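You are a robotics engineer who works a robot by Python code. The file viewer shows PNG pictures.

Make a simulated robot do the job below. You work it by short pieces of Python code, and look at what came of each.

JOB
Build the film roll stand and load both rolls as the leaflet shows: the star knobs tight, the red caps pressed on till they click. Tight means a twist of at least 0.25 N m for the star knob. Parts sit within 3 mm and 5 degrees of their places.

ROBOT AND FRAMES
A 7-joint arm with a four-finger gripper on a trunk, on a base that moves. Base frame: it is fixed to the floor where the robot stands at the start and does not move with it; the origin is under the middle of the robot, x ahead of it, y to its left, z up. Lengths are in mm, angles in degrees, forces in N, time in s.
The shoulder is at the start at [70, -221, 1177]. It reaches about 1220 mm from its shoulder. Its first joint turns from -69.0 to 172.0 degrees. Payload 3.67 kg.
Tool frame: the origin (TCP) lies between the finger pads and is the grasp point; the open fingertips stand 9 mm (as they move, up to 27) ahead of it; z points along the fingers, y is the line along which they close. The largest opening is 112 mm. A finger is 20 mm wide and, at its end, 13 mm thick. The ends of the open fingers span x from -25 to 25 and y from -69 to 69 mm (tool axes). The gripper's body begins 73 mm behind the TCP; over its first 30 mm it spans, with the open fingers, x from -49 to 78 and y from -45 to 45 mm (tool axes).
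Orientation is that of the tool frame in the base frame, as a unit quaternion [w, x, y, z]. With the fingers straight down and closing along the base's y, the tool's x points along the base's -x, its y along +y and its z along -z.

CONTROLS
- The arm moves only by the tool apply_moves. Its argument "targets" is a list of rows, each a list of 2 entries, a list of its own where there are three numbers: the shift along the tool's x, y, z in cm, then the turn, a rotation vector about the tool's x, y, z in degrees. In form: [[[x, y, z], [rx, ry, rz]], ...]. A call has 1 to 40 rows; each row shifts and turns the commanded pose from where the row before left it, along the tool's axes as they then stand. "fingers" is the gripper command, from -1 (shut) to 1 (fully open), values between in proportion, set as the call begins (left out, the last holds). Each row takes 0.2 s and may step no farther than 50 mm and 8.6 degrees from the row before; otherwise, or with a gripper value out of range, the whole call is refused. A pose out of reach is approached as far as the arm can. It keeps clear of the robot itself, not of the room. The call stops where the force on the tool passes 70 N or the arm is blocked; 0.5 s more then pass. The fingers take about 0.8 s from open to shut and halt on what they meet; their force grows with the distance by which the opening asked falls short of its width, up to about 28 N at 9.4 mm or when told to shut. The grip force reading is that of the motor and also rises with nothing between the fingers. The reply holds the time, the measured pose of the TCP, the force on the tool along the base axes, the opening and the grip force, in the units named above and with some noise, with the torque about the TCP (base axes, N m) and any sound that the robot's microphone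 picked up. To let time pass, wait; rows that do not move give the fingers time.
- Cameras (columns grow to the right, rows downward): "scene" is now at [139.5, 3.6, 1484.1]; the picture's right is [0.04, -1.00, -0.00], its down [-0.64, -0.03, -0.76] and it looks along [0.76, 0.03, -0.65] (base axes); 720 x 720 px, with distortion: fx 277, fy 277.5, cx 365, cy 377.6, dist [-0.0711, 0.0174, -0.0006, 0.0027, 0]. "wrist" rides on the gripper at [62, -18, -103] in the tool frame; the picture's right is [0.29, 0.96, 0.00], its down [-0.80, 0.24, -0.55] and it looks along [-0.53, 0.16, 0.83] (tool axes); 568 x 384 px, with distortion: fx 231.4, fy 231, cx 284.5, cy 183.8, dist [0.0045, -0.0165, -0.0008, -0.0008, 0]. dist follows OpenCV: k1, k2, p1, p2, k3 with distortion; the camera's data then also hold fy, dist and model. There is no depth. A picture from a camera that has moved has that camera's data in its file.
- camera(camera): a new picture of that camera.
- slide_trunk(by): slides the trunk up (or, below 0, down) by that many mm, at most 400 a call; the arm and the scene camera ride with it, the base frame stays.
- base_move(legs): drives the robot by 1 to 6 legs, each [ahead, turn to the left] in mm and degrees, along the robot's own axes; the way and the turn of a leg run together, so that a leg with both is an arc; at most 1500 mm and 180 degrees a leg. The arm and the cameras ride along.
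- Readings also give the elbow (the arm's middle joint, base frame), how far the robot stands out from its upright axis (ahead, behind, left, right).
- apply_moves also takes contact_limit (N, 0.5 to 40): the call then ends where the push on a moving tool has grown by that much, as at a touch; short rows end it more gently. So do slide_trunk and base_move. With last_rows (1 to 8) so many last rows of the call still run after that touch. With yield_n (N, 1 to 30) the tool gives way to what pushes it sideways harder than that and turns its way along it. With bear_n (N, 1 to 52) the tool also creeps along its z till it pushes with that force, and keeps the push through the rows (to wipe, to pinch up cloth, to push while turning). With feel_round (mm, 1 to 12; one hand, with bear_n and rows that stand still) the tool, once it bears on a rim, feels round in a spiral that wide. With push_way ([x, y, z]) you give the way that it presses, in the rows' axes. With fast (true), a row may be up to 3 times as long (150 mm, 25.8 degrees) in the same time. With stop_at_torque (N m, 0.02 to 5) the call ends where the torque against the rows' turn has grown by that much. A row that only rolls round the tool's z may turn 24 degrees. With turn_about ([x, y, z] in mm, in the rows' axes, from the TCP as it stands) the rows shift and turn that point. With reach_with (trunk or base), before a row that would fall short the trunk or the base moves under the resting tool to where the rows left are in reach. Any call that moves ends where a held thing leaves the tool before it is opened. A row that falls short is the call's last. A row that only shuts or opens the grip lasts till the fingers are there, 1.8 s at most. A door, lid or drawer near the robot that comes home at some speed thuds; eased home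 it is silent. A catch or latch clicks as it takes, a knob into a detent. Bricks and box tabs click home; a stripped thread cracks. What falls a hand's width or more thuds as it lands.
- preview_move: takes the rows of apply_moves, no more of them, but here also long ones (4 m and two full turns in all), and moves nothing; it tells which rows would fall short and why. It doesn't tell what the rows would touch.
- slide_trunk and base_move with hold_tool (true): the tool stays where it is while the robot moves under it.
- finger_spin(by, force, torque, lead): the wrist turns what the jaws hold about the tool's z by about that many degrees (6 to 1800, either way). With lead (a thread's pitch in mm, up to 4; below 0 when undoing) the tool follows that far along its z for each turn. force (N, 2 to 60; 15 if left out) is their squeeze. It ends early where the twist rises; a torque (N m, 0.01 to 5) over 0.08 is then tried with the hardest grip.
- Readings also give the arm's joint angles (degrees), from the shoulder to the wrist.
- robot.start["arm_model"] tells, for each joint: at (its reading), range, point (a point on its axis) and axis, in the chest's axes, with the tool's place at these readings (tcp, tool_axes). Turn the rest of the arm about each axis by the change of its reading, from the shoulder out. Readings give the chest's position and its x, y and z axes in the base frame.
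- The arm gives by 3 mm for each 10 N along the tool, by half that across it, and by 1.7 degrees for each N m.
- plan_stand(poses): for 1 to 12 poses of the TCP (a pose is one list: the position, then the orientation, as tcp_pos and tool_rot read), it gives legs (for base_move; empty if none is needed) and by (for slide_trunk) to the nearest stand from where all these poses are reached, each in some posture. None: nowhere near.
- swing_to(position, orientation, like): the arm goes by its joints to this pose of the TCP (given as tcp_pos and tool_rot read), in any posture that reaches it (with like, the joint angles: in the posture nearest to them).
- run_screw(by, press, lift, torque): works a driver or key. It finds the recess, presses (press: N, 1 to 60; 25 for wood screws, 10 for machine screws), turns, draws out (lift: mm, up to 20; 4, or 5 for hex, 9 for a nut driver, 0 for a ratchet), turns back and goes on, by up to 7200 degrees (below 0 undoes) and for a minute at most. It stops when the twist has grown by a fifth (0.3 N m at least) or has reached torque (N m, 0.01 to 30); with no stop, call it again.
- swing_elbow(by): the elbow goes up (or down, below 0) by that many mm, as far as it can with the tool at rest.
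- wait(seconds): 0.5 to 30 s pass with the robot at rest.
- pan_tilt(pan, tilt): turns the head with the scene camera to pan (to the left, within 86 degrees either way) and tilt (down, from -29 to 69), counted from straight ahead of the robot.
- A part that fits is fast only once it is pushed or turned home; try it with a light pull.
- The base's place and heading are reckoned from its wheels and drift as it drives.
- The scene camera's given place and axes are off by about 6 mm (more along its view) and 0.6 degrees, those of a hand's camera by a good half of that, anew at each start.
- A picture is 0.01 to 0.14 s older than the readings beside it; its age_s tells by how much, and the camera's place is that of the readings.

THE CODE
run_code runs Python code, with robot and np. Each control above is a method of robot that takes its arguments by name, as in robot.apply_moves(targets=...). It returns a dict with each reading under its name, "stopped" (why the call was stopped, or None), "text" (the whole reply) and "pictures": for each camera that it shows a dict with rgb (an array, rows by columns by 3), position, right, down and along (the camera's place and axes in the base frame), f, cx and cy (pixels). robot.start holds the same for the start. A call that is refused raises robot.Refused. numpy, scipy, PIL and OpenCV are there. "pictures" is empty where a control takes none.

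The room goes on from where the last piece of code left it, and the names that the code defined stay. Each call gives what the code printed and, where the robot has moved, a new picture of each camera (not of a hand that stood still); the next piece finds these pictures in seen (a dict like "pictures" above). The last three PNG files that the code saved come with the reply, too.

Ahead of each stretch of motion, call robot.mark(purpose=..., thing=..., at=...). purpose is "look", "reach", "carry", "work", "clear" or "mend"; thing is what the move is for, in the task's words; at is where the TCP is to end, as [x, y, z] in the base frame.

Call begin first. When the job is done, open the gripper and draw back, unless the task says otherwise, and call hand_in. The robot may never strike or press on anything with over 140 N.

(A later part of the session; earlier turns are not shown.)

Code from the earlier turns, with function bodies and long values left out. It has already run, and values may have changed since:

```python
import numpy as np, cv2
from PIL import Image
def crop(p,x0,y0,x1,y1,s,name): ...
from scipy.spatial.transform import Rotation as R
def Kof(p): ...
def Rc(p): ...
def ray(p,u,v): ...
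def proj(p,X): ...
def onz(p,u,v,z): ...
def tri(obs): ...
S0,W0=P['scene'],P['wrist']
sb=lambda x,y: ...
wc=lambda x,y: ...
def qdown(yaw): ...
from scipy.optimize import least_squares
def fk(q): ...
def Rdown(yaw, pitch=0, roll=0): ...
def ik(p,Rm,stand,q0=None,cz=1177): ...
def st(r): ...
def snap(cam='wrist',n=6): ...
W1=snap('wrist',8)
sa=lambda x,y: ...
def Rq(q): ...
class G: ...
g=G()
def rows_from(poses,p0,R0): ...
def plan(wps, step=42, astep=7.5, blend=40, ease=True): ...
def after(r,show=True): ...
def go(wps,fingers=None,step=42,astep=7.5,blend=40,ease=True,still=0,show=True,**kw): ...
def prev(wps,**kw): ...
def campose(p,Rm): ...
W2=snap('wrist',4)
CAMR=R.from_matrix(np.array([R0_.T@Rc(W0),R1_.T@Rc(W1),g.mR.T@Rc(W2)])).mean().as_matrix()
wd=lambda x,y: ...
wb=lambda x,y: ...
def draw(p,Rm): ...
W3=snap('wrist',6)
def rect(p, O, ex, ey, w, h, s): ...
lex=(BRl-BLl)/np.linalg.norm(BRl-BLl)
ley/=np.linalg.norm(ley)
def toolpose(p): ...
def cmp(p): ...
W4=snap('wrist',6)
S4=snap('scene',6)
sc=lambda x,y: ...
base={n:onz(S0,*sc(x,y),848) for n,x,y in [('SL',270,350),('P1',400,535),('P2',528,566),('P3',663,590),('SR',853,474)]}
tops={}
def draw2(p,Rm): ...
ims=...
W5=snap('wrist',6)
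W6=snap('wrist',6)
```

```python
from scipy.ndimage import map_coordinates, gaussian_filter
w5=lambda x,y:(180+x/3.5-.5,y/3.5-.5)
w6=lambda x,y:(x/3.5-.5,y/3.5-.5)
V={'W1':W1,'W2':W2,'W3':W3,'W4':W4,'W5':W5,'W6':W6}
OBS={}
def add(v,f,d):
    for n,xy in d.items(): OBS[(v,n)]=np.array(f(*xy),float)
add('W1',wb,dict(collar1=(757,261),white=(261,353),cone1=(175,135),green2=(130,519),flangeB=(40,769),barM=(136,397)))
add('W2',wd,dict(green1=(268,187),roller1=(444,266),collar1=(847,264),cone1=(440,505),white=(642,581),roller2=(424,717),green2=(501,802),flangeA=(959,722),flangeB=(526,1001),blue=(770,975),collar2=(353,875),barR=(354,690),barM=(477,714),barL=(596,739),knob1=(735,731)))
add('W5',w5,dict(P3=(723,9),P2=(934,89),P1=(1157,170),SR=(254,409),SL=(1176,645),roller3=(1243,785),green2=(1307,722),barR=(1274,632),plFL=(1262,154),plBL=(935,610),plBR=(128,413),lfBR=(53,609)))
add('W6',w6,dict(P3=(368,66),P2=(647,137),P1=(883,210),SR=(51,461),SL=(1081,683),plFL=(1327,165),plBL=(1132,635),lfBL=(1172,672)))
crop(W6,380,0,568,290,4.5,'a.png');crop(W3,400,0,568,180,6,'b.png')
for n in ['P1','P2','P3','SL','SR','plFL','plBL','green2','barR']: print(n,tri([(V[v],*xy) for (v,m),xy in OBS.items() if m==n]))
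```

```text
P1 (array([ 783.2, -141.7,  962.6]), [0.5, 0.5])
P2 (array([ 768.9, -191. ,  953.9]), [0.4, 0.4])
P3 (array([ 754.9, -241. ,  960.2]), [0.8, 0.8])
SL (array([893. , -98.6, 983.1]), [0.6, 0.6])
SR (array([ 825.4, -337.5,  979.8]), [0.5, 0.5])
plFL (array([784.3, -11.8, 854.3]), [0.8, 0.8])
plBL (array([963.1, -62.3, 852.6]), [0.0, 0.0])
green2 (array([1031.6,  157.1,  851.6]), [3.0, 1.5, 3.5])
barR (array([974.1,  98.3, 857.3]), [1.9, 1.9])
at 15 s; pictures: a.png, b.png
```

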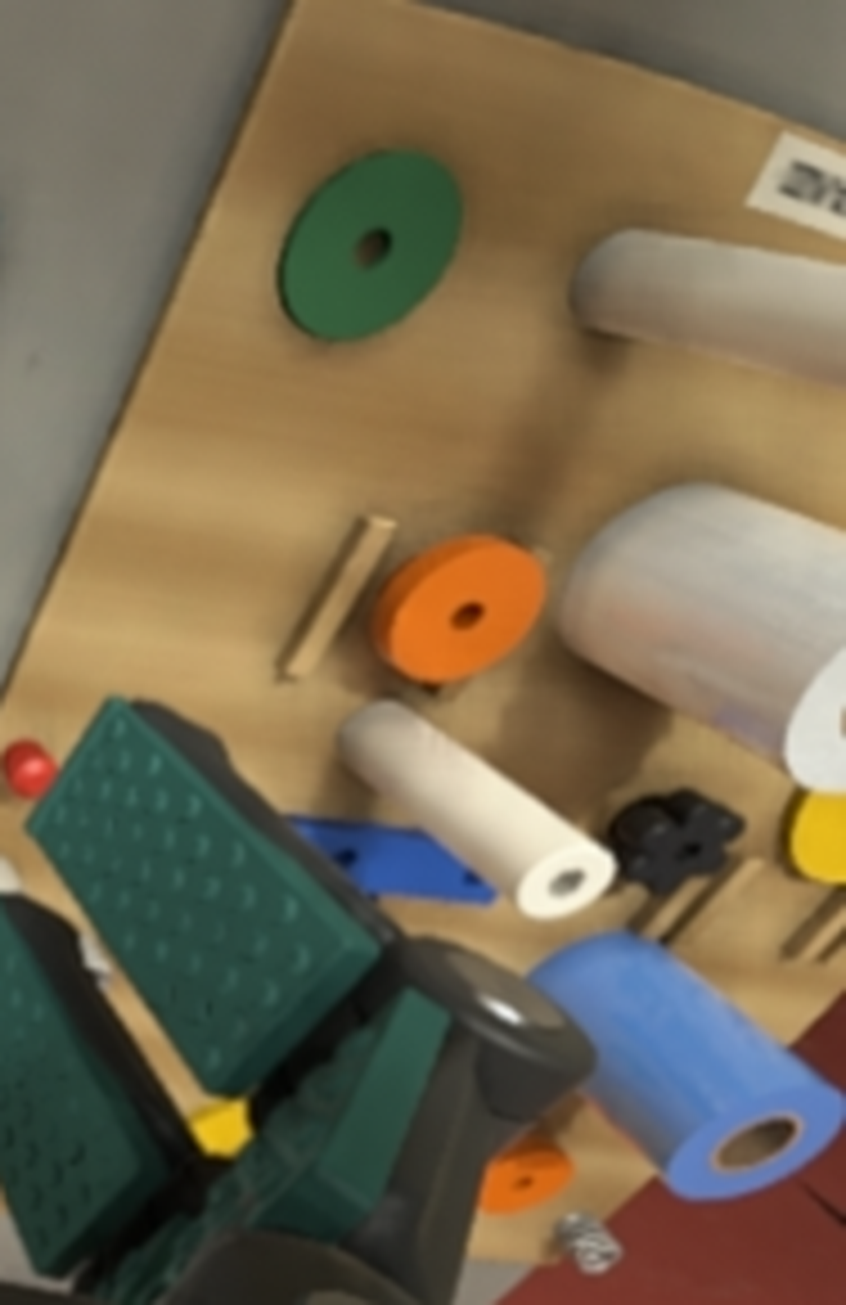

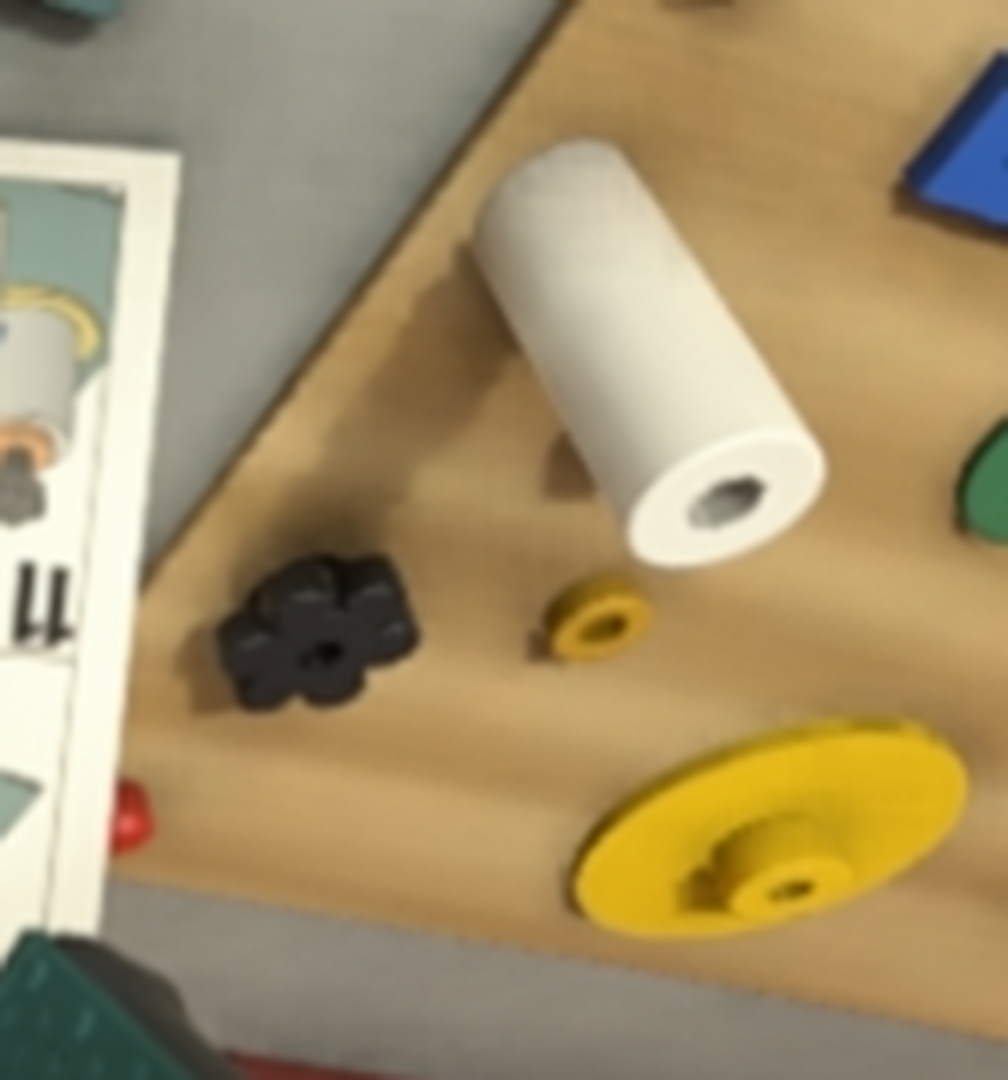

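```python
add('W6',lambda x,y:(380+x/4.5-.5,y/4.5-.5),dict(green1=(373,246),cone1=(467,615),roller2=(566,880),blue=(756,1142),cone2=(524,1183),knob1=(688,850),barL=(473,884),barM=(345,857)))
add('W3',lambda x,y:(400+x/6-.5,y/6-.5),dict(roller3=(727,500),collar2=(601,626),knob2=(322,655),flangeB=(792,888)))
# leaflet corners and grid crossings, sub-pixel
def zoomgrid(items,s=10,h=14,name='a.png',cols=5):
    tiles=[]
    for p,u,v,lab in items:
        u0,v0=int(round(u))-h,int(round(v))-h
        im=np.array(Image.fromarray(p['rgb']).crop((u0,v0,u0+2*h,v0+2*h)).resize((2*h*s,2*h*s),Image.BICUBIC))
        cv2.drawMarker(im,(int((u-u0+.5)*s),int((v-v0+.5)*s)),(255,0,0),cv2.MARKER_CROSS,14,1);cv2.putText(im,lab,(3,14),0,.5,(255,0,255),1);tiles.append(im)
    while len(tiles)%cols:tiles.append(tiles[0]*0)
    Image.fromarray(np.vstack([np.hstack(tiles[i:i+cols]) for i in range(0,len(tiles),cols)])).save(name)
HE=np.zeros(6)  # mount correction: shift (tool axes, mm), turn (camera axes, deg)
VD={}
def fix(p,he=None,d=None):
    he=HE if he is None else he
    q=dict(p);Rm=Rc(p)@CAMR.T;M=Rc(p)@R.from_rotvec(np.radians(he[3:])).as_matrix();pos=p['position']+Rm@he[:3]
    if d is not None: pos=pos+d[:3];M=R.from_rotvec(np.radians(d[3:])).as_matrix()@M
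    q['position']=pos;q['right'],q['down'],q['along']=M.T;return q
PT={};WT={}
def BA(sp=.3,sr=.05,verbose=True,eqs=()):
    global HE
    cnt={}
    for v,n in OBS:cnt[n]=cnt.get(n,0)+1
    names=[n for n in cnt if cnt[n]>1];vs=[v for v in V if any((v,n) in OBS for n in names)]
    X0=[PT[n] if n in PT else tri([(fix(V[v]),*xy) for (v,m),xy in OBS.items() if m==n])[0] for n in names]
    per={v:[(names.index(n),xy,WT.get((v,n),.4)) for (w,n),xy in OBS.items() if w==v and n in names] for v in vs}
    def f(x,det=False):
        he=x[:6];D=x[6:6+6*len(vs)].reshape(-1,6);X=x[6+6*len(vs):].reshape(-1,3);out=[];dd={}
        for i,v in enumerate(vs):
            idx=[a[0] for a in per[v]];e=proj(fix(V[v],he,D[i]),X[idx])-np.array([a[1] for a in per[v]]);out.append((e/np.array([a[2] for a in per[v]])[:,None]).ravel())
            for k,ee in zip(idx,e):dd[(v,names[k])]=ee
        if det:return dd
        out+=[he[:3]/2.5,he[3:]/.35,(D[:,:3]/sp).ravel(),(D[:,3:]/sr).ravel()]
        out.append(np.array([(X[names.index(a),2]-X[names.index(b),2])/.15 for a,b in eqs if a in names and b in names]))
        return np.concatenate(out)
    s=least_squares(f,np.r_[HE,np.zeros(6*len(vs)),np.ravel(X0)],loss='soft_l1',f_scale=2)
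    x=s.x;HE=x[:6].copy();cov=np.linalg.inv(s.J.T@s.J) if hasattr(s,'J') else np.linalg.inv(s.jac.T@s.jac)
    for i,v in enumerate(vs):VD[v]=x[6+6*i:12+6*i]
    for i,n in enumerate(names):PT[n]=x[6+6*len(vs)+3*i:9+6*len(vs)+3*i]
    dd=f(x,True)
    print('HE',np.round(HE,2).tolist(),'sd',np.round(np.sqrt(np.diag(cov)[:6]),2).tolist(),'rms px',np.round(np.sqrt(np.mean(np.array(list(dd.values()))**2)),2))
    print('big',{k:np.round(e,1).tolist() for k,e in dd.items() if np.abs(e).max()>.9})
    if verbose:
        for v in vs:print(v,np.round(VD[v],2).tolist())
        for n in names:print(n,PT[n])
EQ=[('P1','P3'),('SL','SR'),('green1','green2'),('plFL','plBL'),('barL','barR'),('collar1','collar2'),('roller2','roller3')]
BA(eqs=EQ)
```

```text
HE [-2.27, 0.32, -1.8, -0.16, -0.18, -0.4] sd [1.44, 1.36, 1.46, 0.16, 0.09, 0.07] rms px 0.25
big {('W2', 'barL'): [-0.2, 1.3], ('W6', 'P3'): [-0.2, 1.0]}
W1 [-0.02, -0.0, -0.06, 0.01, 0.03, -0.0]
W2 [0.08, -0.02, 0.09, 0.0, -0.03, -0.01]
W3 [-0.04, 0.08, 0.05, 0.02, -0.0, 0.01]
W5 [-0.07, -0.08, -0.06, -0.02, 0.01, -0.02]
W6 [0.05, 0.02, -0.02, -0.03, 0.01, 0.04]
collar1 [800.4 272.1 856.8]
white [884.8 213.1 929.6]
cone1 [888.8 139.  870.3]
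green2 [1036.5  156.7  852.4]
flangeB [1151.9  170.6  870.8]
barM [985.2 148.  857.8]
green1 [794.8  85.4 852.5]
roller2 [938.5 144.4 933.7]
blue [1056.8  279.2  928.8]
collar2 [1084.7   85.2  856.8]
barR [977.4  96.4 857.8]
barL [996.2 199.1 857.8]
knob1 [975.9 257.4 869.7]
P3 [ 757.9 -243.3  962.8]
P2 [ 771.6 -193.1  955.3]
P1 [ 785.7 -143.4  962.8]
SR [ 828.4 -338.7  983.4]
SL [895.9 -99.3 983.4]
roller3 [997.9  24.9 933.7]
plFL [786.6 -13.4 852.8]
plBL [966.2 -63.7 852.8]
at 15 s; pictures: none, as the robot has not moved
```

```python
pts={'Ln+25':(25,-56,9),'Ln+5':(5,-56,9),'Lf-5':(-5,-56,9),'Lf-25':(-25,-56,9),'Rn+25':(25,56,9),'Rn+5':(5,56,9),'Rf-5':(-5,56,9),'Rf-25':(-25,56,9)}
def toolcam(he=None):
    return fix(campose(np.zeros(3),np.eye(3)),he)
tc=toolcam()
it=[(W4,*proj(tc,X)[0],n) for n,X in pts.items()]
for i in it:print(i[3],round(i[1],1),round(i[2],1))
zoomgrid(it,s=12,h=12,cols=4)
crop(W4,150,70,430,240,4.5,'b.png')
```

```text
Ln+25 184.4 86.5
Ln+5 182.0 126.4
Lf-5 181.0 143.8
Lf-25 179.2 174.4
Rn+25 397.3 151.1
Rn+5 378.5 180.8
Rf-5 370.2 193.9
Rf-25 355.2 217.5
at 15 s; pictures: a.png, b.png
```

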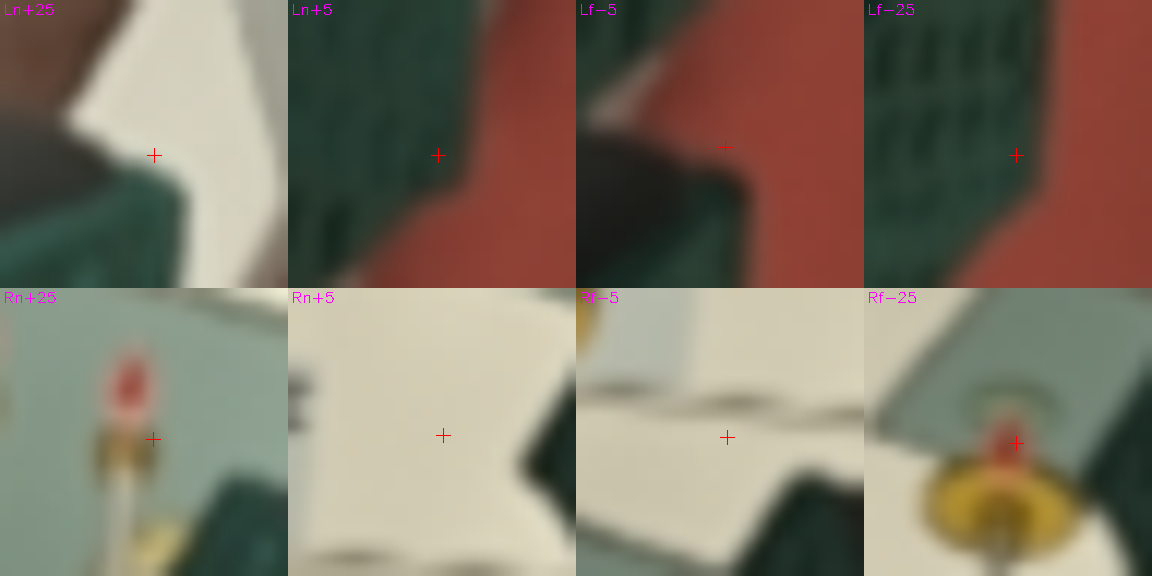

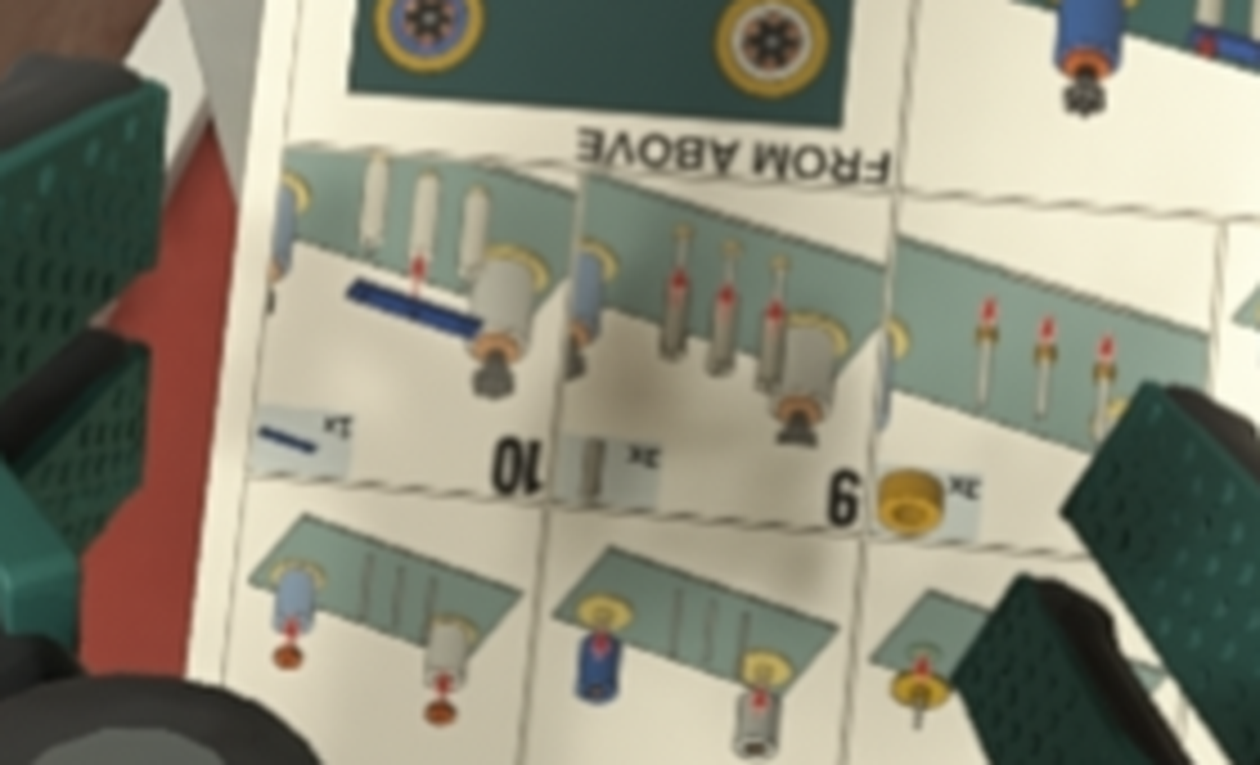

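```python
fb=lambda x,y:(150+x/4.5-.5,70+y/4.5-.5)
FOB=np.array([fb(*a) for a in [(168,86),(157,267),(151,346),(143,484),(1148,380),(1061,513),(1023,572),(951,683)]])
FX=np.array(list(pts.values()),float)
def ff(x):
    X=FX.copy();X[:,1]=np.sign(X[:,1])*x[3];X[:,0]-=np.array([1,-1,1,-1]*2)*x[4]
    return np.r_[(proj(toolcam(np.r_[x[:3],x[5:8]]),X)-FOB).ravel()/.4,(x[3]-56)/.5,x[4]/.5,(x[5:8]-HE[3:])/.15]
s=least_squares(ff,np.r_[0,0,0,56,0,HE[3:]]);print(np.round(s.x,2).tolist(),np.round(s.fun,1),np.round(np.sqrt(np.diag(np.linalg.inv(s.jac.T@s.jac))),2).tolist())
```

```text
[-2.73, -2.12, 0.87, 56.46, 0.01, -0.14, -0.24, -0.31] [ 0.2 -0.8 -0.2 -0.1  0.4  0.1 -0.   0.6  0.4 -0.1 -0.2  0.7 -0.9  1.1  0.3 -1.5  0.9  0.   0.1 -0.4  0.6] [0.37, 0.39, 0.58, 0.28, 0.09, 0.14, 0.14, 0.07]
at 15 s; pictures: none, as the robot has not moved
```

```python
def BA(sp=.25,sr=.04,verbose=True,eqs=None):
    global HE
    eqs=EQ if eqs is None else eqs
    cnt={}
    for v,n in OBS:cnt[n]=cnt.get(n,0)+1
    names=[n for n in cnt if cnt[n]>1];vs=[v for v in V if any((v,n) in OBS for n in names)]
    X0=[PT[n] if n in PT else tri([(fix(V[v]),*xy) for (v,m),xy in OBS.items() if m==n])[0] for n in names]
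    per={v:[(names.index(n),xy,WT.get((v,n),.4)) for (w,n),xy in OBS.items() if w==v and n in names] for v in vs}
    def f(x,det=False):
        he=x[:6];D=x[6:6+6*len(vs)].reshape(-1,6);X=x[6+6*len(vs):-2].reshape(-1,3);out=[];dd={}
        for i,v in enumerate(vs):
            idx=[a[0] for a in per[v]];e=proj(fix(V[v],he,D[i]),X[idx])-np.array([a[1] for a in per[v]]);out.append((e/np.array([a[2] for a in per[v]])[:,None]).ravel())
            for k,ee in zip(idx,e):dd[(v,names[k])]=ee
        if det:return dd
        F=FX.copy();F[:,1]=np.sign(F[:,1])*x[-2];F[:,2]=x[-1]
        out+=[he[:3]/2.5,he[3:]/.35,(D[:,:3]/sp).ravel(),(D[:,3:]/sr).ravel(),(proj(toolcam(he),F)-FOB).ravel()/.5,[(x[-2]-56)/.4,(x[-1]-9)/.5]]
        out.append(np.array([(X[names.index(a),2]-X[names.index(b),2])/.15 for a,b in eqs if a in names and b in names]))
        return np.concatenate(out)
    s=least_squares(f,np.r_[HE,np.ravel([VD.get(v,np.zeros(6)) for v in vs]),np.ravel(X0),56,9],loss='soft_l1',f_scale=2)
    x=s.x;HE=x[:6].copy();cov=np.linalg.inv(s.jac.T@s.jac)
    for i,v in enumerate(vs):VD[v]=x[6+6*i:12+6*i]
    for i,n in enumerate(names):PT[n]=x[6+6*len(vs)+3*i:9+6*len(vs)+3*i]
    dd=f(x,True)
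    print('HE',np.round(HE,2).tolist(),'sd',np.round(np.sqrt(np.diag(cov)[:6]),2).tolist(),'rms px',np.round(np.sqrt(np.mean(np.array(list(dd.values()))**2)),2),'fing',x[-2:])
    print('big',{k:np.round(e,1).tolist() for k,e in dd.items() if np.abs(e).max()>.9})
    if verbose:
        print({v:np.round(VD[v],2).tolist() for v in vs})
        print({n:np.round(PT[n],1).tolist() for n in names})
BA()
def cam(v): return fix(V[v],None,VD.get(v))
def circ(X,r,a): return np.array(X)+np.stack([r*np.cos(a),r*np.sin(a),0*a],1)
def edges(p,X,r,w=2.5,n=72,arc=None):
    a=np.linspace(0,2*np.pi,n,endpoint=False) if arc is None else np.radians(np.linspace(arc[0],arc[1],n))
    c=proj(p,circ(X,r,a));c2=proj(p,circ(X,r,a+.01));t=c2-c;t/=np.linalg.norm(t,axis=1)[:,None];nn=np.stack([t[:,1],-t[:,0]],1)
    s=np.arange(-w-1,w+1.01,.2);Q=c[:,None]+nn[:,None]*s[None,:,None];im=p['rgb'].astype(float)
    pr=np.stack([map_coordinates(im[...,k],[Q[...,1],Q[...,0]],order=3,mode='nearest') for k in range(3)],-1)
    gr=np.linalg.norm(pr[:,10:]-pr[:,:-10],axis=-1);ss=s[5:-5];k=gr.argmax(1);ok=(k>0)&(k<len(ss)-1)&(c[:,0]>1)&(c[:,1]>1)&(c[:,0]<im.shape[1]-2)&(c[:,1]<im.shape[0]-2)
    kk=np.clip(k,1,len(ss)-2);i=np.arange(len(k));y0,y1,y2=gr[i,kk-1],gr[i,kk],gr[i,kk+1];off=ss[kk]+.2*np.clip((y0-y2)/(2*(y0-2*y1+y2)-1e-9),-1,1)
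    return (c+nn*off[:,None])[ok],gr.max(1)[ok]
def backz(p,uv,z):
    x=cv2.undistortPointsIter(np.array(uv,float).reshape(-1,1,2),Kof(p),np.array(p['dist'],float),None,None,(3,50,1e-9))[:,0]
    d=np.c_[x,np.ones(len(x))]@Rc(p).T;return p['position']+d*((z-p['position'][2])/d[:,2])[:,None]
def fitc(p,X,r,w=2.5,arc=None,fixr=False,gmin=12,it=3):
    X=np.array(X,float)
    for i in range(it):
        e,gm=edges(p,X,r,w if i==0 else min(w,1.5),arc=arc);e=e[gm>gmin];B=backz(p,e,X[2])[:,:2];px=np.linalg.norm(X-p['position'])/p['f']
        s=least_squares(lambda x:np.r_[np.linalg.norm(B-x[:2],axis=1)-x[2],(x[2]-r)*(100 if fixr else .01)],np.r_[X[:2],r],loss='cauchy',f_scale=.25*px)
        X[:2]=s.x[:2];r=s.x[2]
    return X,r,float(np.median(np.abs(s.fun[:-1]))),len(B)
def over(p,cs,box=None,s=6,name='a.png',pts=()):
    allp=np.vstack([proj(p,circ(c[0],c[1],np.linspace(0,6.3,30))) for c in cs])
    if box is None: box=(int(allp[:,0].min())-12,int(allp[:,1].min())-12,int(allp[:,0].max())+12,int(allp[:,1].max())+12)
    if s is None: s=max(1,int(900/max(box[2]-box[0],box[3]-box[1])))
    im=np.array(Image.fromarray(p['rgb']).crop(box).resize(((box[2]-box[0])*s,(box[3]-box[1])*s),Image.BICUBIC))
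    cols=[(255,0,0),(0,0,255),(255,0,255),(0,255,255),(0,255,0),(255,255,0)]
    for i,c in enumerate(cs):
        q=(proj(p,circ(c[0],c[1],np.linspace(0,2*np.pi,48)))-box[:2]+.5)*s
        for a in q:cv2.circle(im,(int(a[0]),int(a[1])),1,cols[i%6],-1)
    for X in pts:
        a=(proj(p,X)[0]-box[:2]+.5)*s;cv2.drawMarker(im,(int(a[0]),int(a[1])),(255,0,0),cv2.MARKER_CROSS,10,1)
    if name: Image.fromarray(im).save(name)
    return im
for v,n,r0 in [('W2','green1',22),('W6','green1',22),('W2','green1',4.5),('W2','green2',22),('W2','white',27),('W2','white',13),('W2','blue',26),('W2','roller1',11),('W2','roller2',11),('W3','roller3',11),('W3','roller3',4.5),('W2','cone1',20),('W2','collar1',8),('W2','collar1',4.5),('W6','P1',4),('W6','P2',4),('W5','SR',3.5)]:
    X0=PT[n] if n in PT else onz(cam(v),*OBS[(v,n)],PT['roller2'][2])
    X,r_,e,k=fitc(cam(v),X0,r0);print(v,n,X,round(r_,2),round(e,2),k)
```

```text
HE [-2.57, -2.21, 0.26, -0.16, -0.22, -0.3] sd [0.37, 0.23, 0.69, 0.13, 0.08, 0.04] rms px 0.26 fing [56.6  8.7]
big {('W2', 'barL'): [-0.2, 1.3], ('W6', 'P3'): [-0.2, 1.1]}
{'W1': [-0.14, -0.07, -0.07, -0.01, 0.04, -0.02], 'W2': [0.28, 0.05, 0.16, 0.01, -0.07, -0.0], 'W3': [-0.14, 0.08, -0.04, 0.0, 0.02, 0.02], 'W5': [-0.14, -0.08, -0.06, -0.01, 0.01, -0.02], 'W6': [0.17, 0.02, 0.01, -0.02, -0.0, 0.04]}
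{'collar1': [800.8, 269.8, 855.1], 'white': [885.1, 210.7, 927.7], 'cone1': [889.0, 136.6, 868.4], 'green2': [1036.8, 154.0, 850.5], 'flangeB': [1152.3, 167.8, 869.0], 'barM': [985.5, 145.5, 855.9], 'green1': [794.8, 83.1, 850.5], 'roller2': [938.7, 141.8, 931.7], 'blue': [1057.2, 276.5, 927.0], 'collar2': [1085.0, 82.4, 855.1], 'barR': [977.5, 93.8, 855.8], 'barL': [996.4, 196.4, 855.8], 'knob1': [976.3, 254.9, 867.8], 'P3': [757.5, -245.7, 960.7], 'P2': [771.2, -195.5, 953.2], 'P1': [785.4, -145.8, 960.8], 'SR': [827.7, -341.2, 981.4], 'SL': [895.7, -101.8, 981.4], 'roller3': [998.4, 22.4, 931.7], 'plFL': [786.5, -15.7, 850.9], 'plBL': [966.0, -66.4, 850.9]}
W2 green1 [795.5  83.9 850.5] 22.52 0.21 72
W6 green1 [795.4  82.4 850.5] 22.82 0.22 72
W2 green1 [795.4  82.7 850.5] 4.84 0.08 72
W2 green2 [1037.4  154.5  850.5] 23.02 0.61 72
W2 white [886.  210.6 927.7] 29.03 0.09 71
W2 white [886.5 210.8 927.7] 14.1 0.15 72
W2 blue [1058.1  276.1  927. ] 28.58 0.16 72
W2 roller1 [802.5 154.9 931.7] 11.93 0.05 70
W2 roller2 [939.  141.8 931.7] 12.3 0.1 62
W3 roller3 [998.5  22.3 931.7] 12.23 0.12 70
W3 roller3 [999.1  22.4 931.7] 4.54 0.07 72
W2 cone1 [889.3 136.8 868.4] 21.05 0.2 71
W2 collar1 [800.6 270.4 855.1] 8.87 0.3 62
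W2 collar1 [800.9 270.  855.1] 4.15 0.07 72
W6 P1 [ 785.2 -146.   960.8] 3.29 0.12 72
W6 P2 [ 771.  -195.5  953.2] 3.32 0.08 72
W5 SR [ 827.8 -341.3  981.4] 3.65 0.12 61
at 15 s; pictures: none, as the robot has not moved
```

```python
tc=toolcam()
def onplane(p,u,v,ax,val):
    o,d=ray(p,u,v);return o+d*(val-o[ax])/d[ax]
for n,u,v,x in [('knuckle L',76.5,111,26),('knuckle R',488,224,26),('knuckle L outer',40,113,25),('pivot L',177,250,27),('pivot R',463,303,27),('pad top L',131,122,25),('pad top R',466,208,25),('palm edge',228,262,25),('palm edge',410,292,25)]:
    print(n,onplane(tc,u,v,0,x))
crop(W4,20,60,568,340,2.3,'a.png')
```

```text
knuckle L [ 26.  -68.5 -41. ]
knuckle R [ 26.   64.5 -43.4]
knuckle L outer [ 25.  -74.8 -45.2]
pivot L [ 27.  -27.9 -78.5]
pivot R [ 27.   26.4 -78.3]
pad top L [ 25.  -56.6 -37.2]
pad top R [ 25.   63.1 -33.9]
palm edge [ 25.  -19.7 -77.5]
palm edge [ 25.   16.5 -76.5]
at 15 s; pictures: a.png
```

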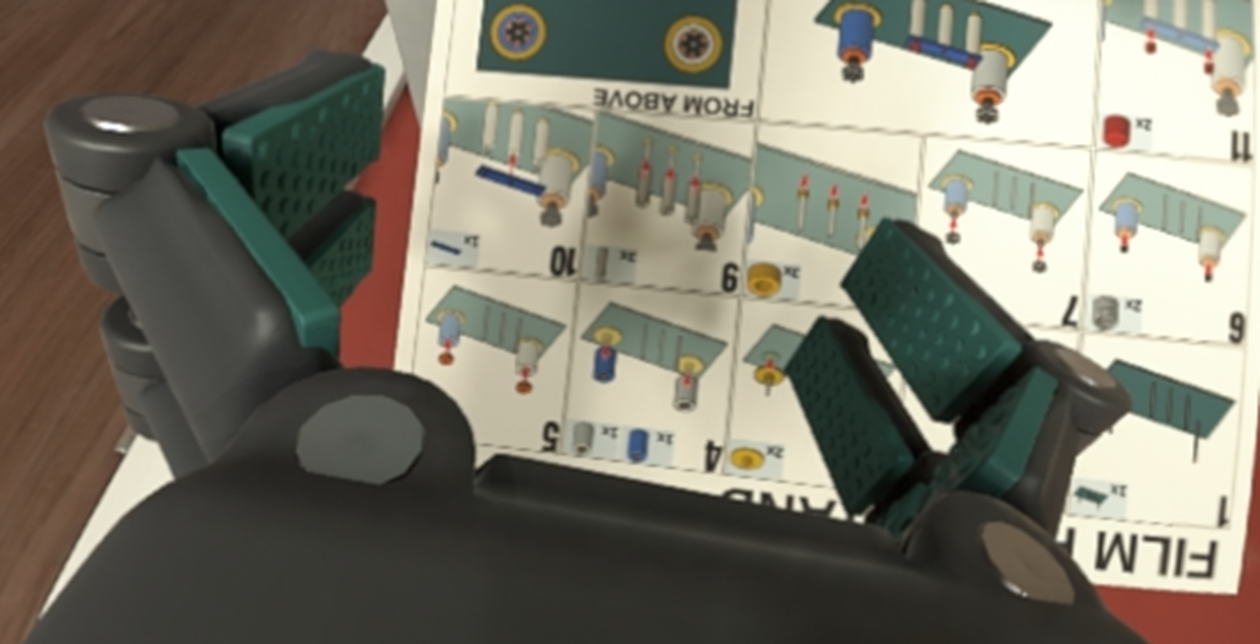

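```python
def ztip(o): return 27-54.5+np.sqrt(54.5**2-(o/2-15.7)**2)
def F(o): return o/56-1
def cloud(o):
    h=o/2;zt=ztip(o);Q=[]
    xs=[-25,-15,-5,5,15,25]
    for sg in(1,-1):
        for x in xs:
            for dz in np.arange(0,62,4):
                th=13+ (0 if dz<35 else min(7,(dz-35)*.6))
                for y in np.linspace(h,h+th,4):Q.append((x,sg*y,zt-dz))
            for t in np.linspace(0,1,10):
                c=np.array([h+10.5,zt-51])*(1-t)+np.array([27,-78.4])*t
                for d in(-11,0,13):Q.append((x*1.08,sg*(c[0]+d),c[1]))
    for x in np.linspace(-49,78,17):
        for y in np.linspace(-45,45,13):
            Q.append((x,y,-73 if abs(x)<30 else -80))
            if abs(y)==45 or x in(-49,78):Q+=[(x,y,-90),(x,y,-103),(x*1.1,y*1.1,-130)]
    return np.array(Q)
MAT=847.
OB={'roller1':[802.5,154.9,12,931.7],'roller2':[939,141.8,12,931.7],'roller3':[998.5,22.3,12,931.7],'white':[886,210.7,29,927.7],'blue':[1058,276.3,29,927.5],'cone1':[889.3,136.8,21,868.4],
    'green1':[795.4,82.8,22.5,850.5],'green2':[1037,154.2,22.5,850.5],'collar1':[800.8,270,8.5,855],'collar2':[1085,82.4,8.5,855],'knob1':[976.3,254.9,18,868],'flangeB':[1152.3,167.8,38,852],'flangeBh':[1152.3,167.8,12,869]}
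for n in['P1','P2','P3','SL','SR']:OB[n]=[*PT[n][:2],4,PT[n][2]]
def clear(p,Rm,o,skip=(),top=3):
    Q=np.array(p)+cloud(o)@Rm.T;out=[]
    for n,(x,y,r_,z) in OB.items():
        if n in skip:continue
        dr=np.hypot(Q[:,0]-x,Q[:,1]-y)-r_;dz=Q[:,2]-z
        d=np.where((dr>0)&(dz>0),np.hypot(dr,dz),np.maximum(dr,dz));out.append((round(float(d.min()),1),n))
    nrm=np.cross(lex,ley);nrm*=np.sign(nrm[2]);D=Q-LEAF0;a=D@lex;b=D@ley;c=D@nrm
    da=np.maximum(np.maximum(-a,a-415),0);db=np.maximum(np.maximum(-b,b-300),0);out.append((round(float(np.sqrt(da**2+db**2+c**2).min()),1),'leaflet'))
    return sorted(out)[:top]
LEAF0=onz(cam('W6'),*OBS[('W6','lfBL')],849);LR=onz(cam('W5'),*OBS[('W5','lfBR')],849)
TL=tri([(cam('W4'),560,318),(S4,348.8,271.8)])
print(LEAF0,LR,TL)
lex=(LR-LEAF0)/np.linalg.norm(LR-LEAF0);up=TL[0]-LEAF0;ley=up-lex*(up@lex);print(np.linalg.norm(ley));ley/=np.linalg.norm(ley);print(ley.round(2).tolist())
def pathclear(wps,o,skip=(),**kw):
    ps=plan(wps,**kw);best={}
    for p,Rm in ps:
        for d,n in clear(p,Rm,o,skip): best[n]=min(best.get(n,1e9),d)
    return sorted([(d,n) for n,d in best.items()])[:4]
Y=Rdown(-50)
print(clear([795.4,82.8,874],Y,56,['green1']))
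wp=[([797,70,1020],Y),([795.4,82.8,915],Y)]
print(pathclear(wp,60));prev(wp)
```

```text
[989.  -45.9 849. ] [ 957.4 -460.3  849. ] (array([1126.8,  -65.6, 1104.6]), [1.9, 1.9])
290.93679988619647
[0.48, -0.04, 0.88]
[(11.7, 'roller1'), (44.8, 'cone1'), (71.9, 'white')]
[(14.1, 'roller1'), (40.2, 'green1'), (47.9, 'cone1'), (54.5, 'SL')]
every row is in reach
at 15 s; pictures: scene, wrist
```

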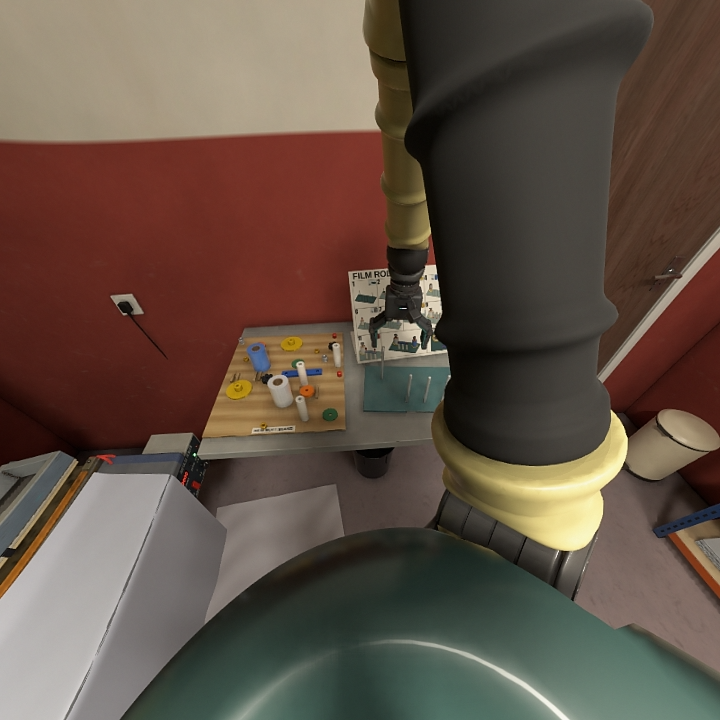

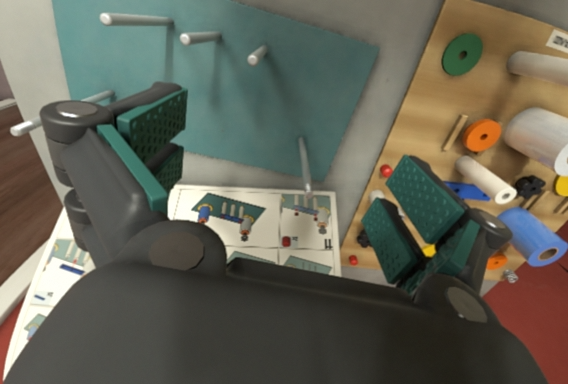

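```python
def look(name=None,n=4):
    p=snap('wrist',n);name=name or 'W%d'%(len(V)+1);V[name]=p;g.v=name;g.ap,g.aR=toolpose(p)
    print(name,'actual',g.ap,'-cmd',g.ap-g.p,'rot-cmd',np.round(np.degrees(R.from_matrix(g.aR@g.R.T).as_rotvec()),2).tolist())
    return cam(name)
def sync(): g.p,g.R=g.ap.copy(),g.aR.copy()
Y=Rdown(-60)
robot.mark(purpose='reach',thing='green washer',at=[795,83,874])
r=go([([797,70,1020],Y),([795.4,82.8,905],Y)],fingers=F(55),blend=70)
c=look()
X,r_,e,k=fitc(c,PT['green1'],4.8);print(X,r_,e,k)
X2,r2,e,k=fitc(c,PT['green1'],22.5);print(X2,r2,e,k)
def padpts(o): return np.array([(x,s*o/2,ztip(o)) for s in(-1,1) for x in(25,5,-5,-25)])
over(c,[(X,r_),(X2,r2)],box=(160,70,400,250),s=5,pts=g.ap+padpts(r['opening'])@g.aR.T);
```

```text
t 18.0 tcp [792.9  85.3 904.5] err [-2.5  2.5 -0.5] rerr [-0.2 -0.1  0.1] F [-0.4  0.1 -0.8] T [-0.01, 0.0, -0.02] open 55.2 grip 0.0 q [142.9  -6.3 -17.3 132.2  50.  -19.8  31.7] cz 1176.6 | stopped: None ["joints allow a turn about the tool's z of: [50.0, -320.0]"]
W7 actual [792.4  84.9 904.9] -cmd [-3.   2.1 -0.1] rot-cmd [-0.17, -0.12, 0.27]
[735.7 107.6 850.5] 66.67199472329949 0.07109762232735051 4
[796.4  83.9 850.5] 22.5 1.497468815614411e-11 2
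at 18 s; pictures: scene, wrist, a.png
```

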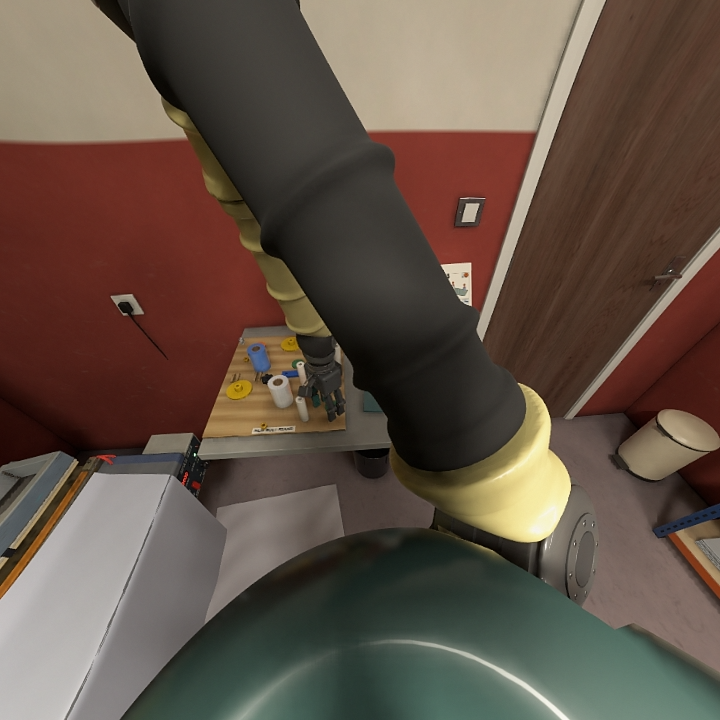

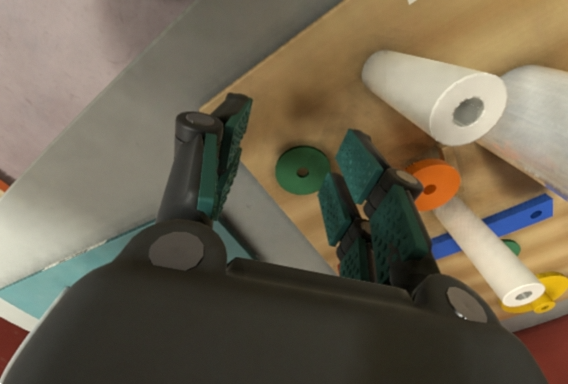

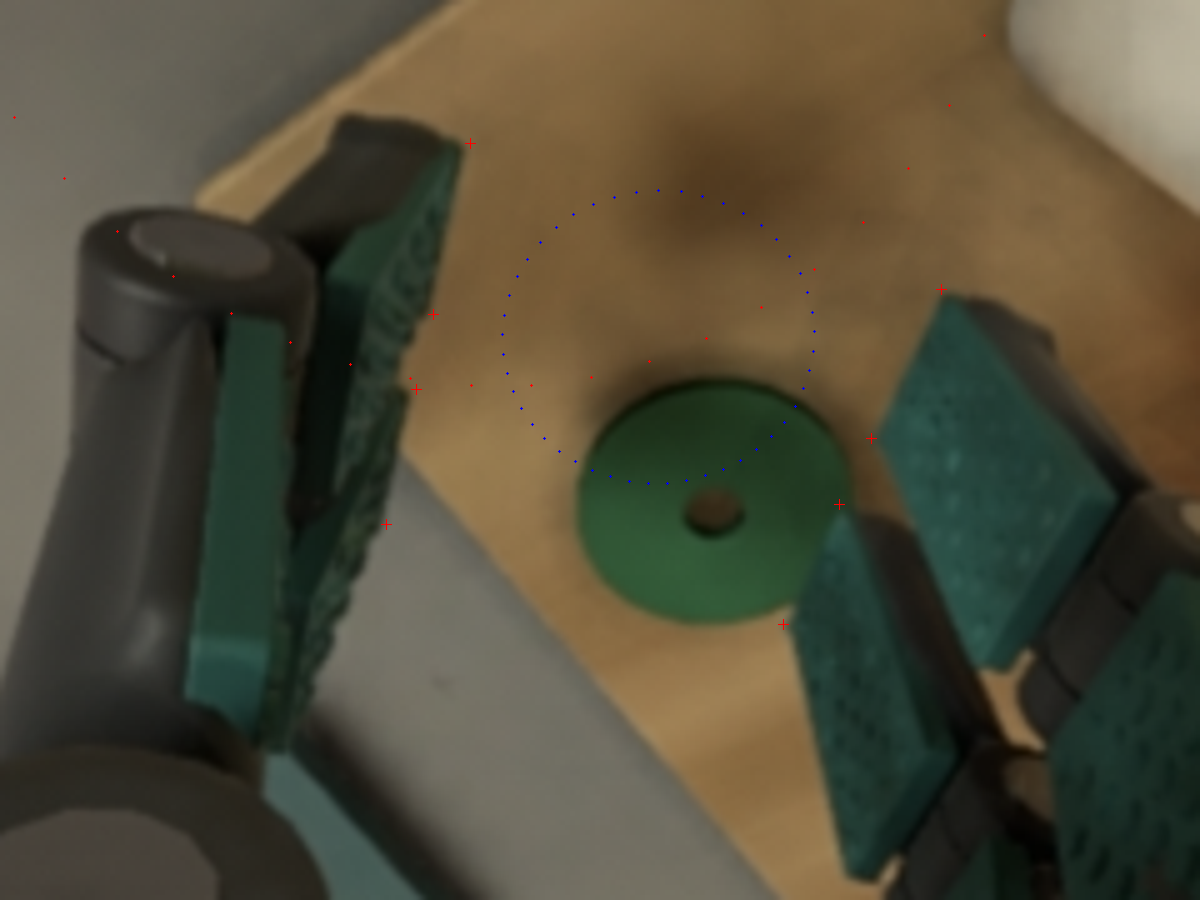

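```python
print(r['text'])
over(c,[([o[0],o[1],o[3]],o[2]) for o in OB.values()],box=(0,0,568,384),s=2);
print(onz(c,302.3,171.8,850.5),onz(c,468,112,931.7),onz(c,430,189,868.4),onz(c,524,295,931.7))
print(V['W7']['position'],seen['wrist']['position'],V['W7']['age_s'])
Sx=snap('scene',2);crop(Sx,270,330,390,440,8,'b.png')
```

```text
time: 18.0
tcp_pos: [792.9, 85.3, 904.5]
tool_rot: [0.002, 0.499, 0.866, -0.001]
ft_force: [-0.4, 0.1, -0.8]
ft_torque: [-0.01, 0.0, -0.02]
opening: 55.2
grip_force: 0.0
joint angles: [142.9, -6.3, -17.3, 132.2, 50.0, -19.8, 31.7]
elbow: [615.3, 148.7, 1571.3]
joints allow a turn about the tool's z of: [50.0, -320.0]
trunk travel left (down, up): [-625.0, 215.0]
robot x, y, heading: [174.2, 94.2, 30.2]
stands out: [596.0, 280.0, 300.0, 388.0]
chest position: [173.2, 93.9, 1176.6]
chest axes: [[0.8617, 0.5075, -0.0002], [-0.5075, 0.8617, 0.0002], [0.0002, -0.0001, 1.0]]
head pan, tilt: [-45.0, 45.0]
[822.9  71.9 850.5] [802.  154.8 931.7] [888.8 137.4 868.4] [939.4 142.4 931.7]
[ 745.6  129.9 1007.8] [ 745.6  129.9 1007.8] 0.106
at 18 s; pictures: a.png, b.png
```

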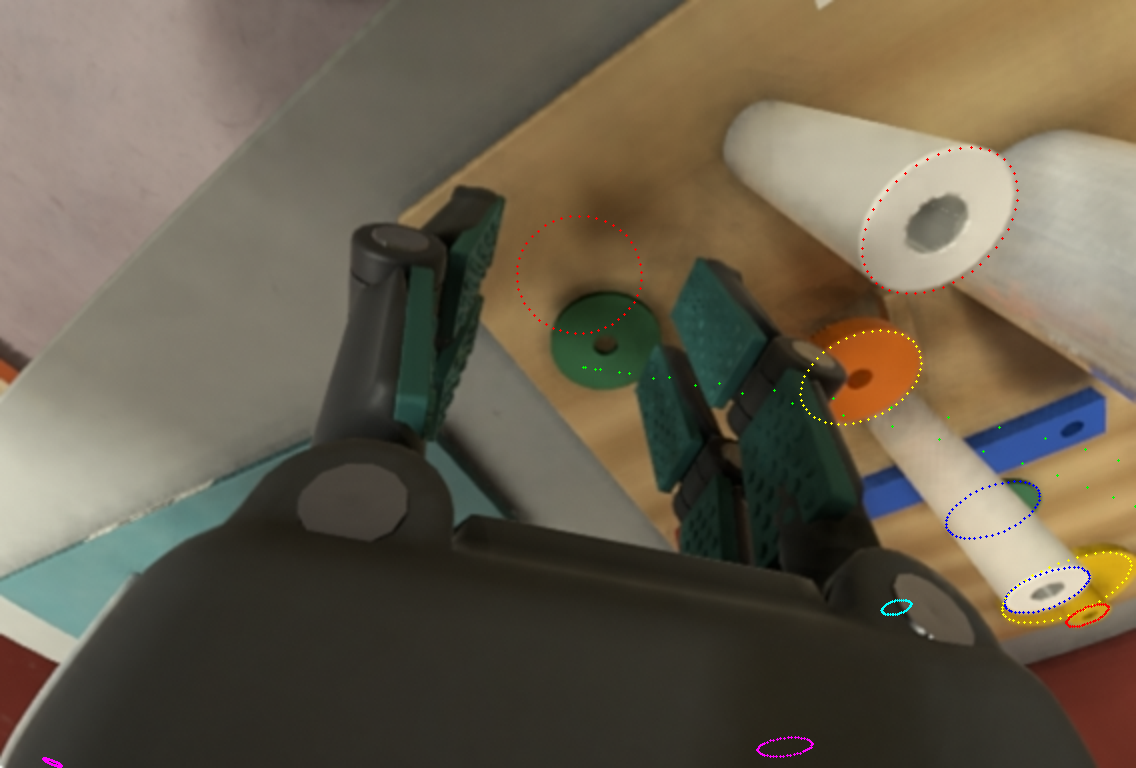

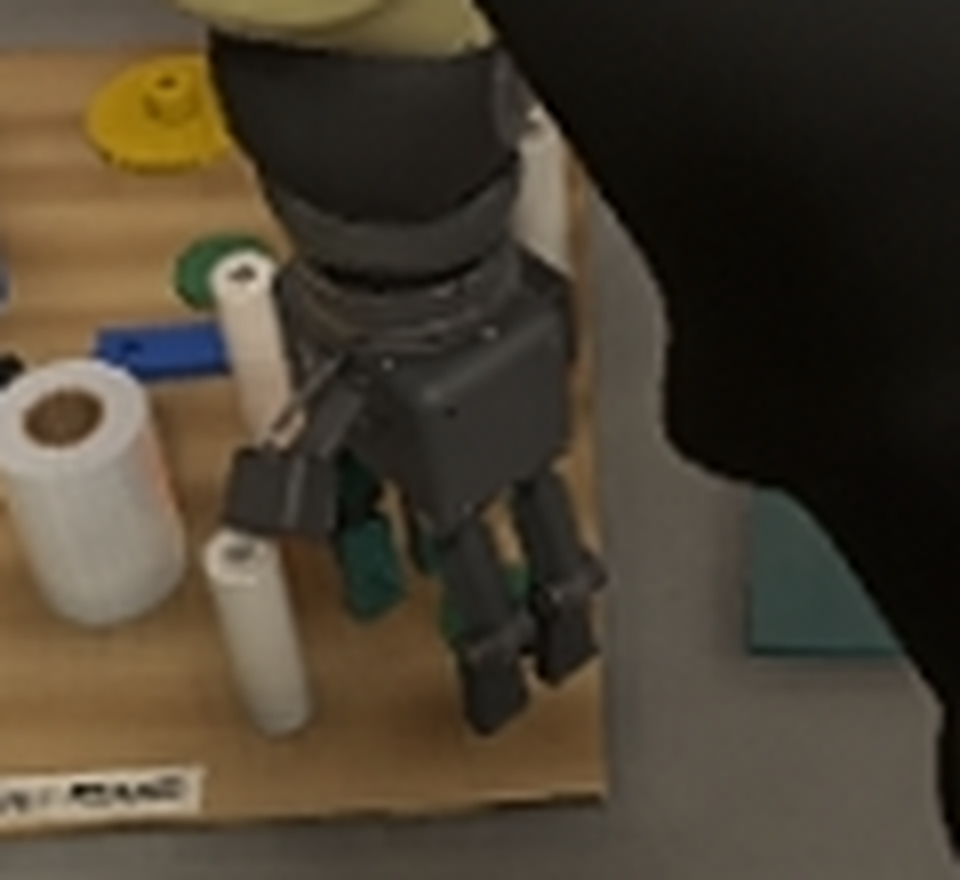

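```python
X2,r2,e,k=fitc(c,[822.9,71.9,850.5],22.5);print(X2,r2,e,k)
X,r_,e,k=fitc(c,[822.9,71.9,850.5],4.8);print(X,r_,e,k)
over(c,[(X,r_),(X2,r2)],box=(260,130,350,210),s=10);
OB['green1']=[*X2[:2],22.5,850.5]
print(clear([*X2[:2],874],Y,55,['green1']))
for y in(-30,-45,-75):print(y,clear([*X2[:2],874],Rdown(y),55,['green1']))
```

```text
[822.7  72.1 850.5] 22.613417487494935 0.20360605156574252 65
[823.2  71.5 850.5] 4.726783706874961 0.08509259405817149 72
[(22.3, 'roller1'), (28.5, 'cone1'), (57.2, 'white')]
-30 [(21.6, 'roller1'), (27.8, 'cone1'), (65.9, 'roller2')]
-45 [(22.3, 'roller1'), (31.4, 'cone1'), (66.4, 'white')]
-75 [(22.3, 'roller1'), (24.3, 'cone1'), (44.8, 'white')]
at 18 s; pictures: a.png
```

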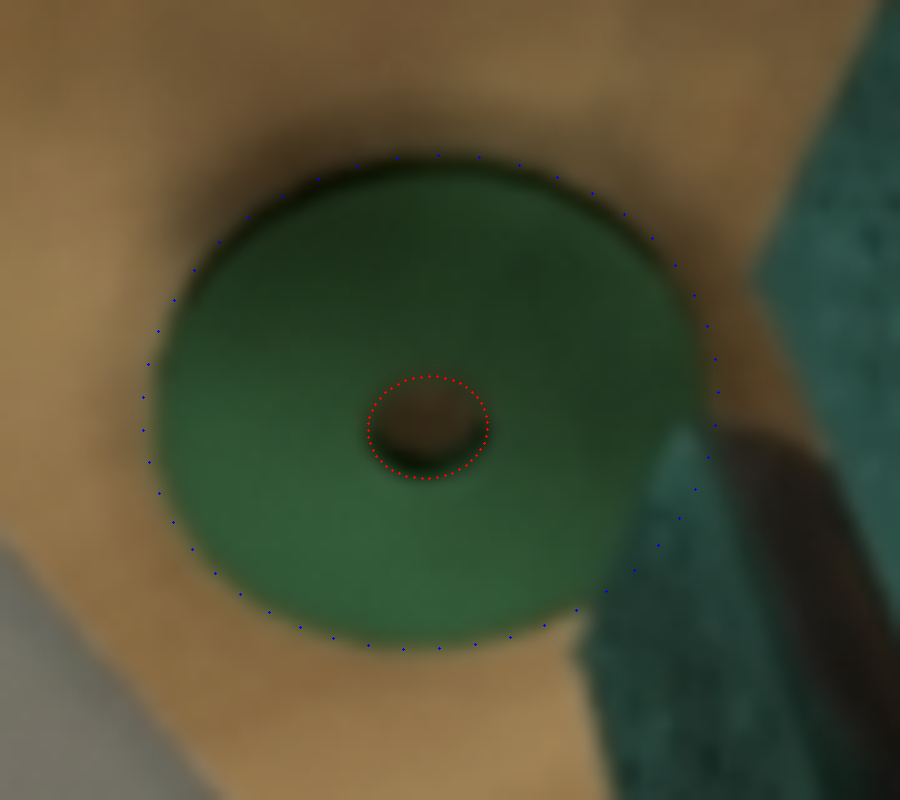

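```python
sync();W=np.array([823.1,71.6])
robot.mark(purpose='reach',thing='green washer',at=[823,72,874])
r=go([([*W,897],Y),([*W,878],Y)],step=20,blend=15)
r=go([([*W,869],Y)],step=1,ease=False,contact_limit=3)
c=look()
X,r_,e,k=fitc(c,[*W,850.5],4.8);print(X,r_,e,k,'in tool',g.aR.T@(X-g.ap))
over(c,[(X,r_),(X,22.3)],box=(200,80,380,230),s=6,pts=g.ap+padpts(r['opening'])@g.aR.T);
```

```text
t 19.2 tcp [825.   70.3 879.2] err [ 1.9 -1.3  1.2] rerr [-0.1  0.1 -0.4] F [ 0.3  0.2 -0.9] T [0.01, -0.07, 0.01] open 55.2 grip 0.1 q [138.7  -2.8 -18.9 128.2  49.2 -19.   30.6] cz 1176.6 | stopped: None ["joints allow a turn about the tool's z of: [80.0, -310.0]"]
t 21.3 tcp [826.   70.  875.3] err [ 2.9 -1.6  6.3] rerr [ 0.2  0.  -0.4] F [-0.4  0.   0.4] T [0.02, 0.01, 0.02] open 55.2 grip 0.1 q [138.3  -2.2 -18.5 128.1  49.3 -18.3  30.4] cz 1176.6 | stopped: stopped in row 8: the force on the tool changed by as much as was asked; the commanded pose now lies on the row's line, as far along as the tool got ["joints allow a turn about the tool's z of: [90.0, -310.0]", "stopped in row 8: the force on the tool changed by as much as was asked; the commanded pose now lies on the row's line, as far along as the tool got"]
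W8 actual [826.   70.  873.2] -cmd [ 0.  -0.  -2.1] rot-cmd [-0.15, 0.02, 0.08]
[824.   72.2 850.5] 4.7885713944091055 0.036499528015813354 72 in tool [ 3.  -0.6 22.7]
at 21 s; pictures: scene, wrist, a.png
```

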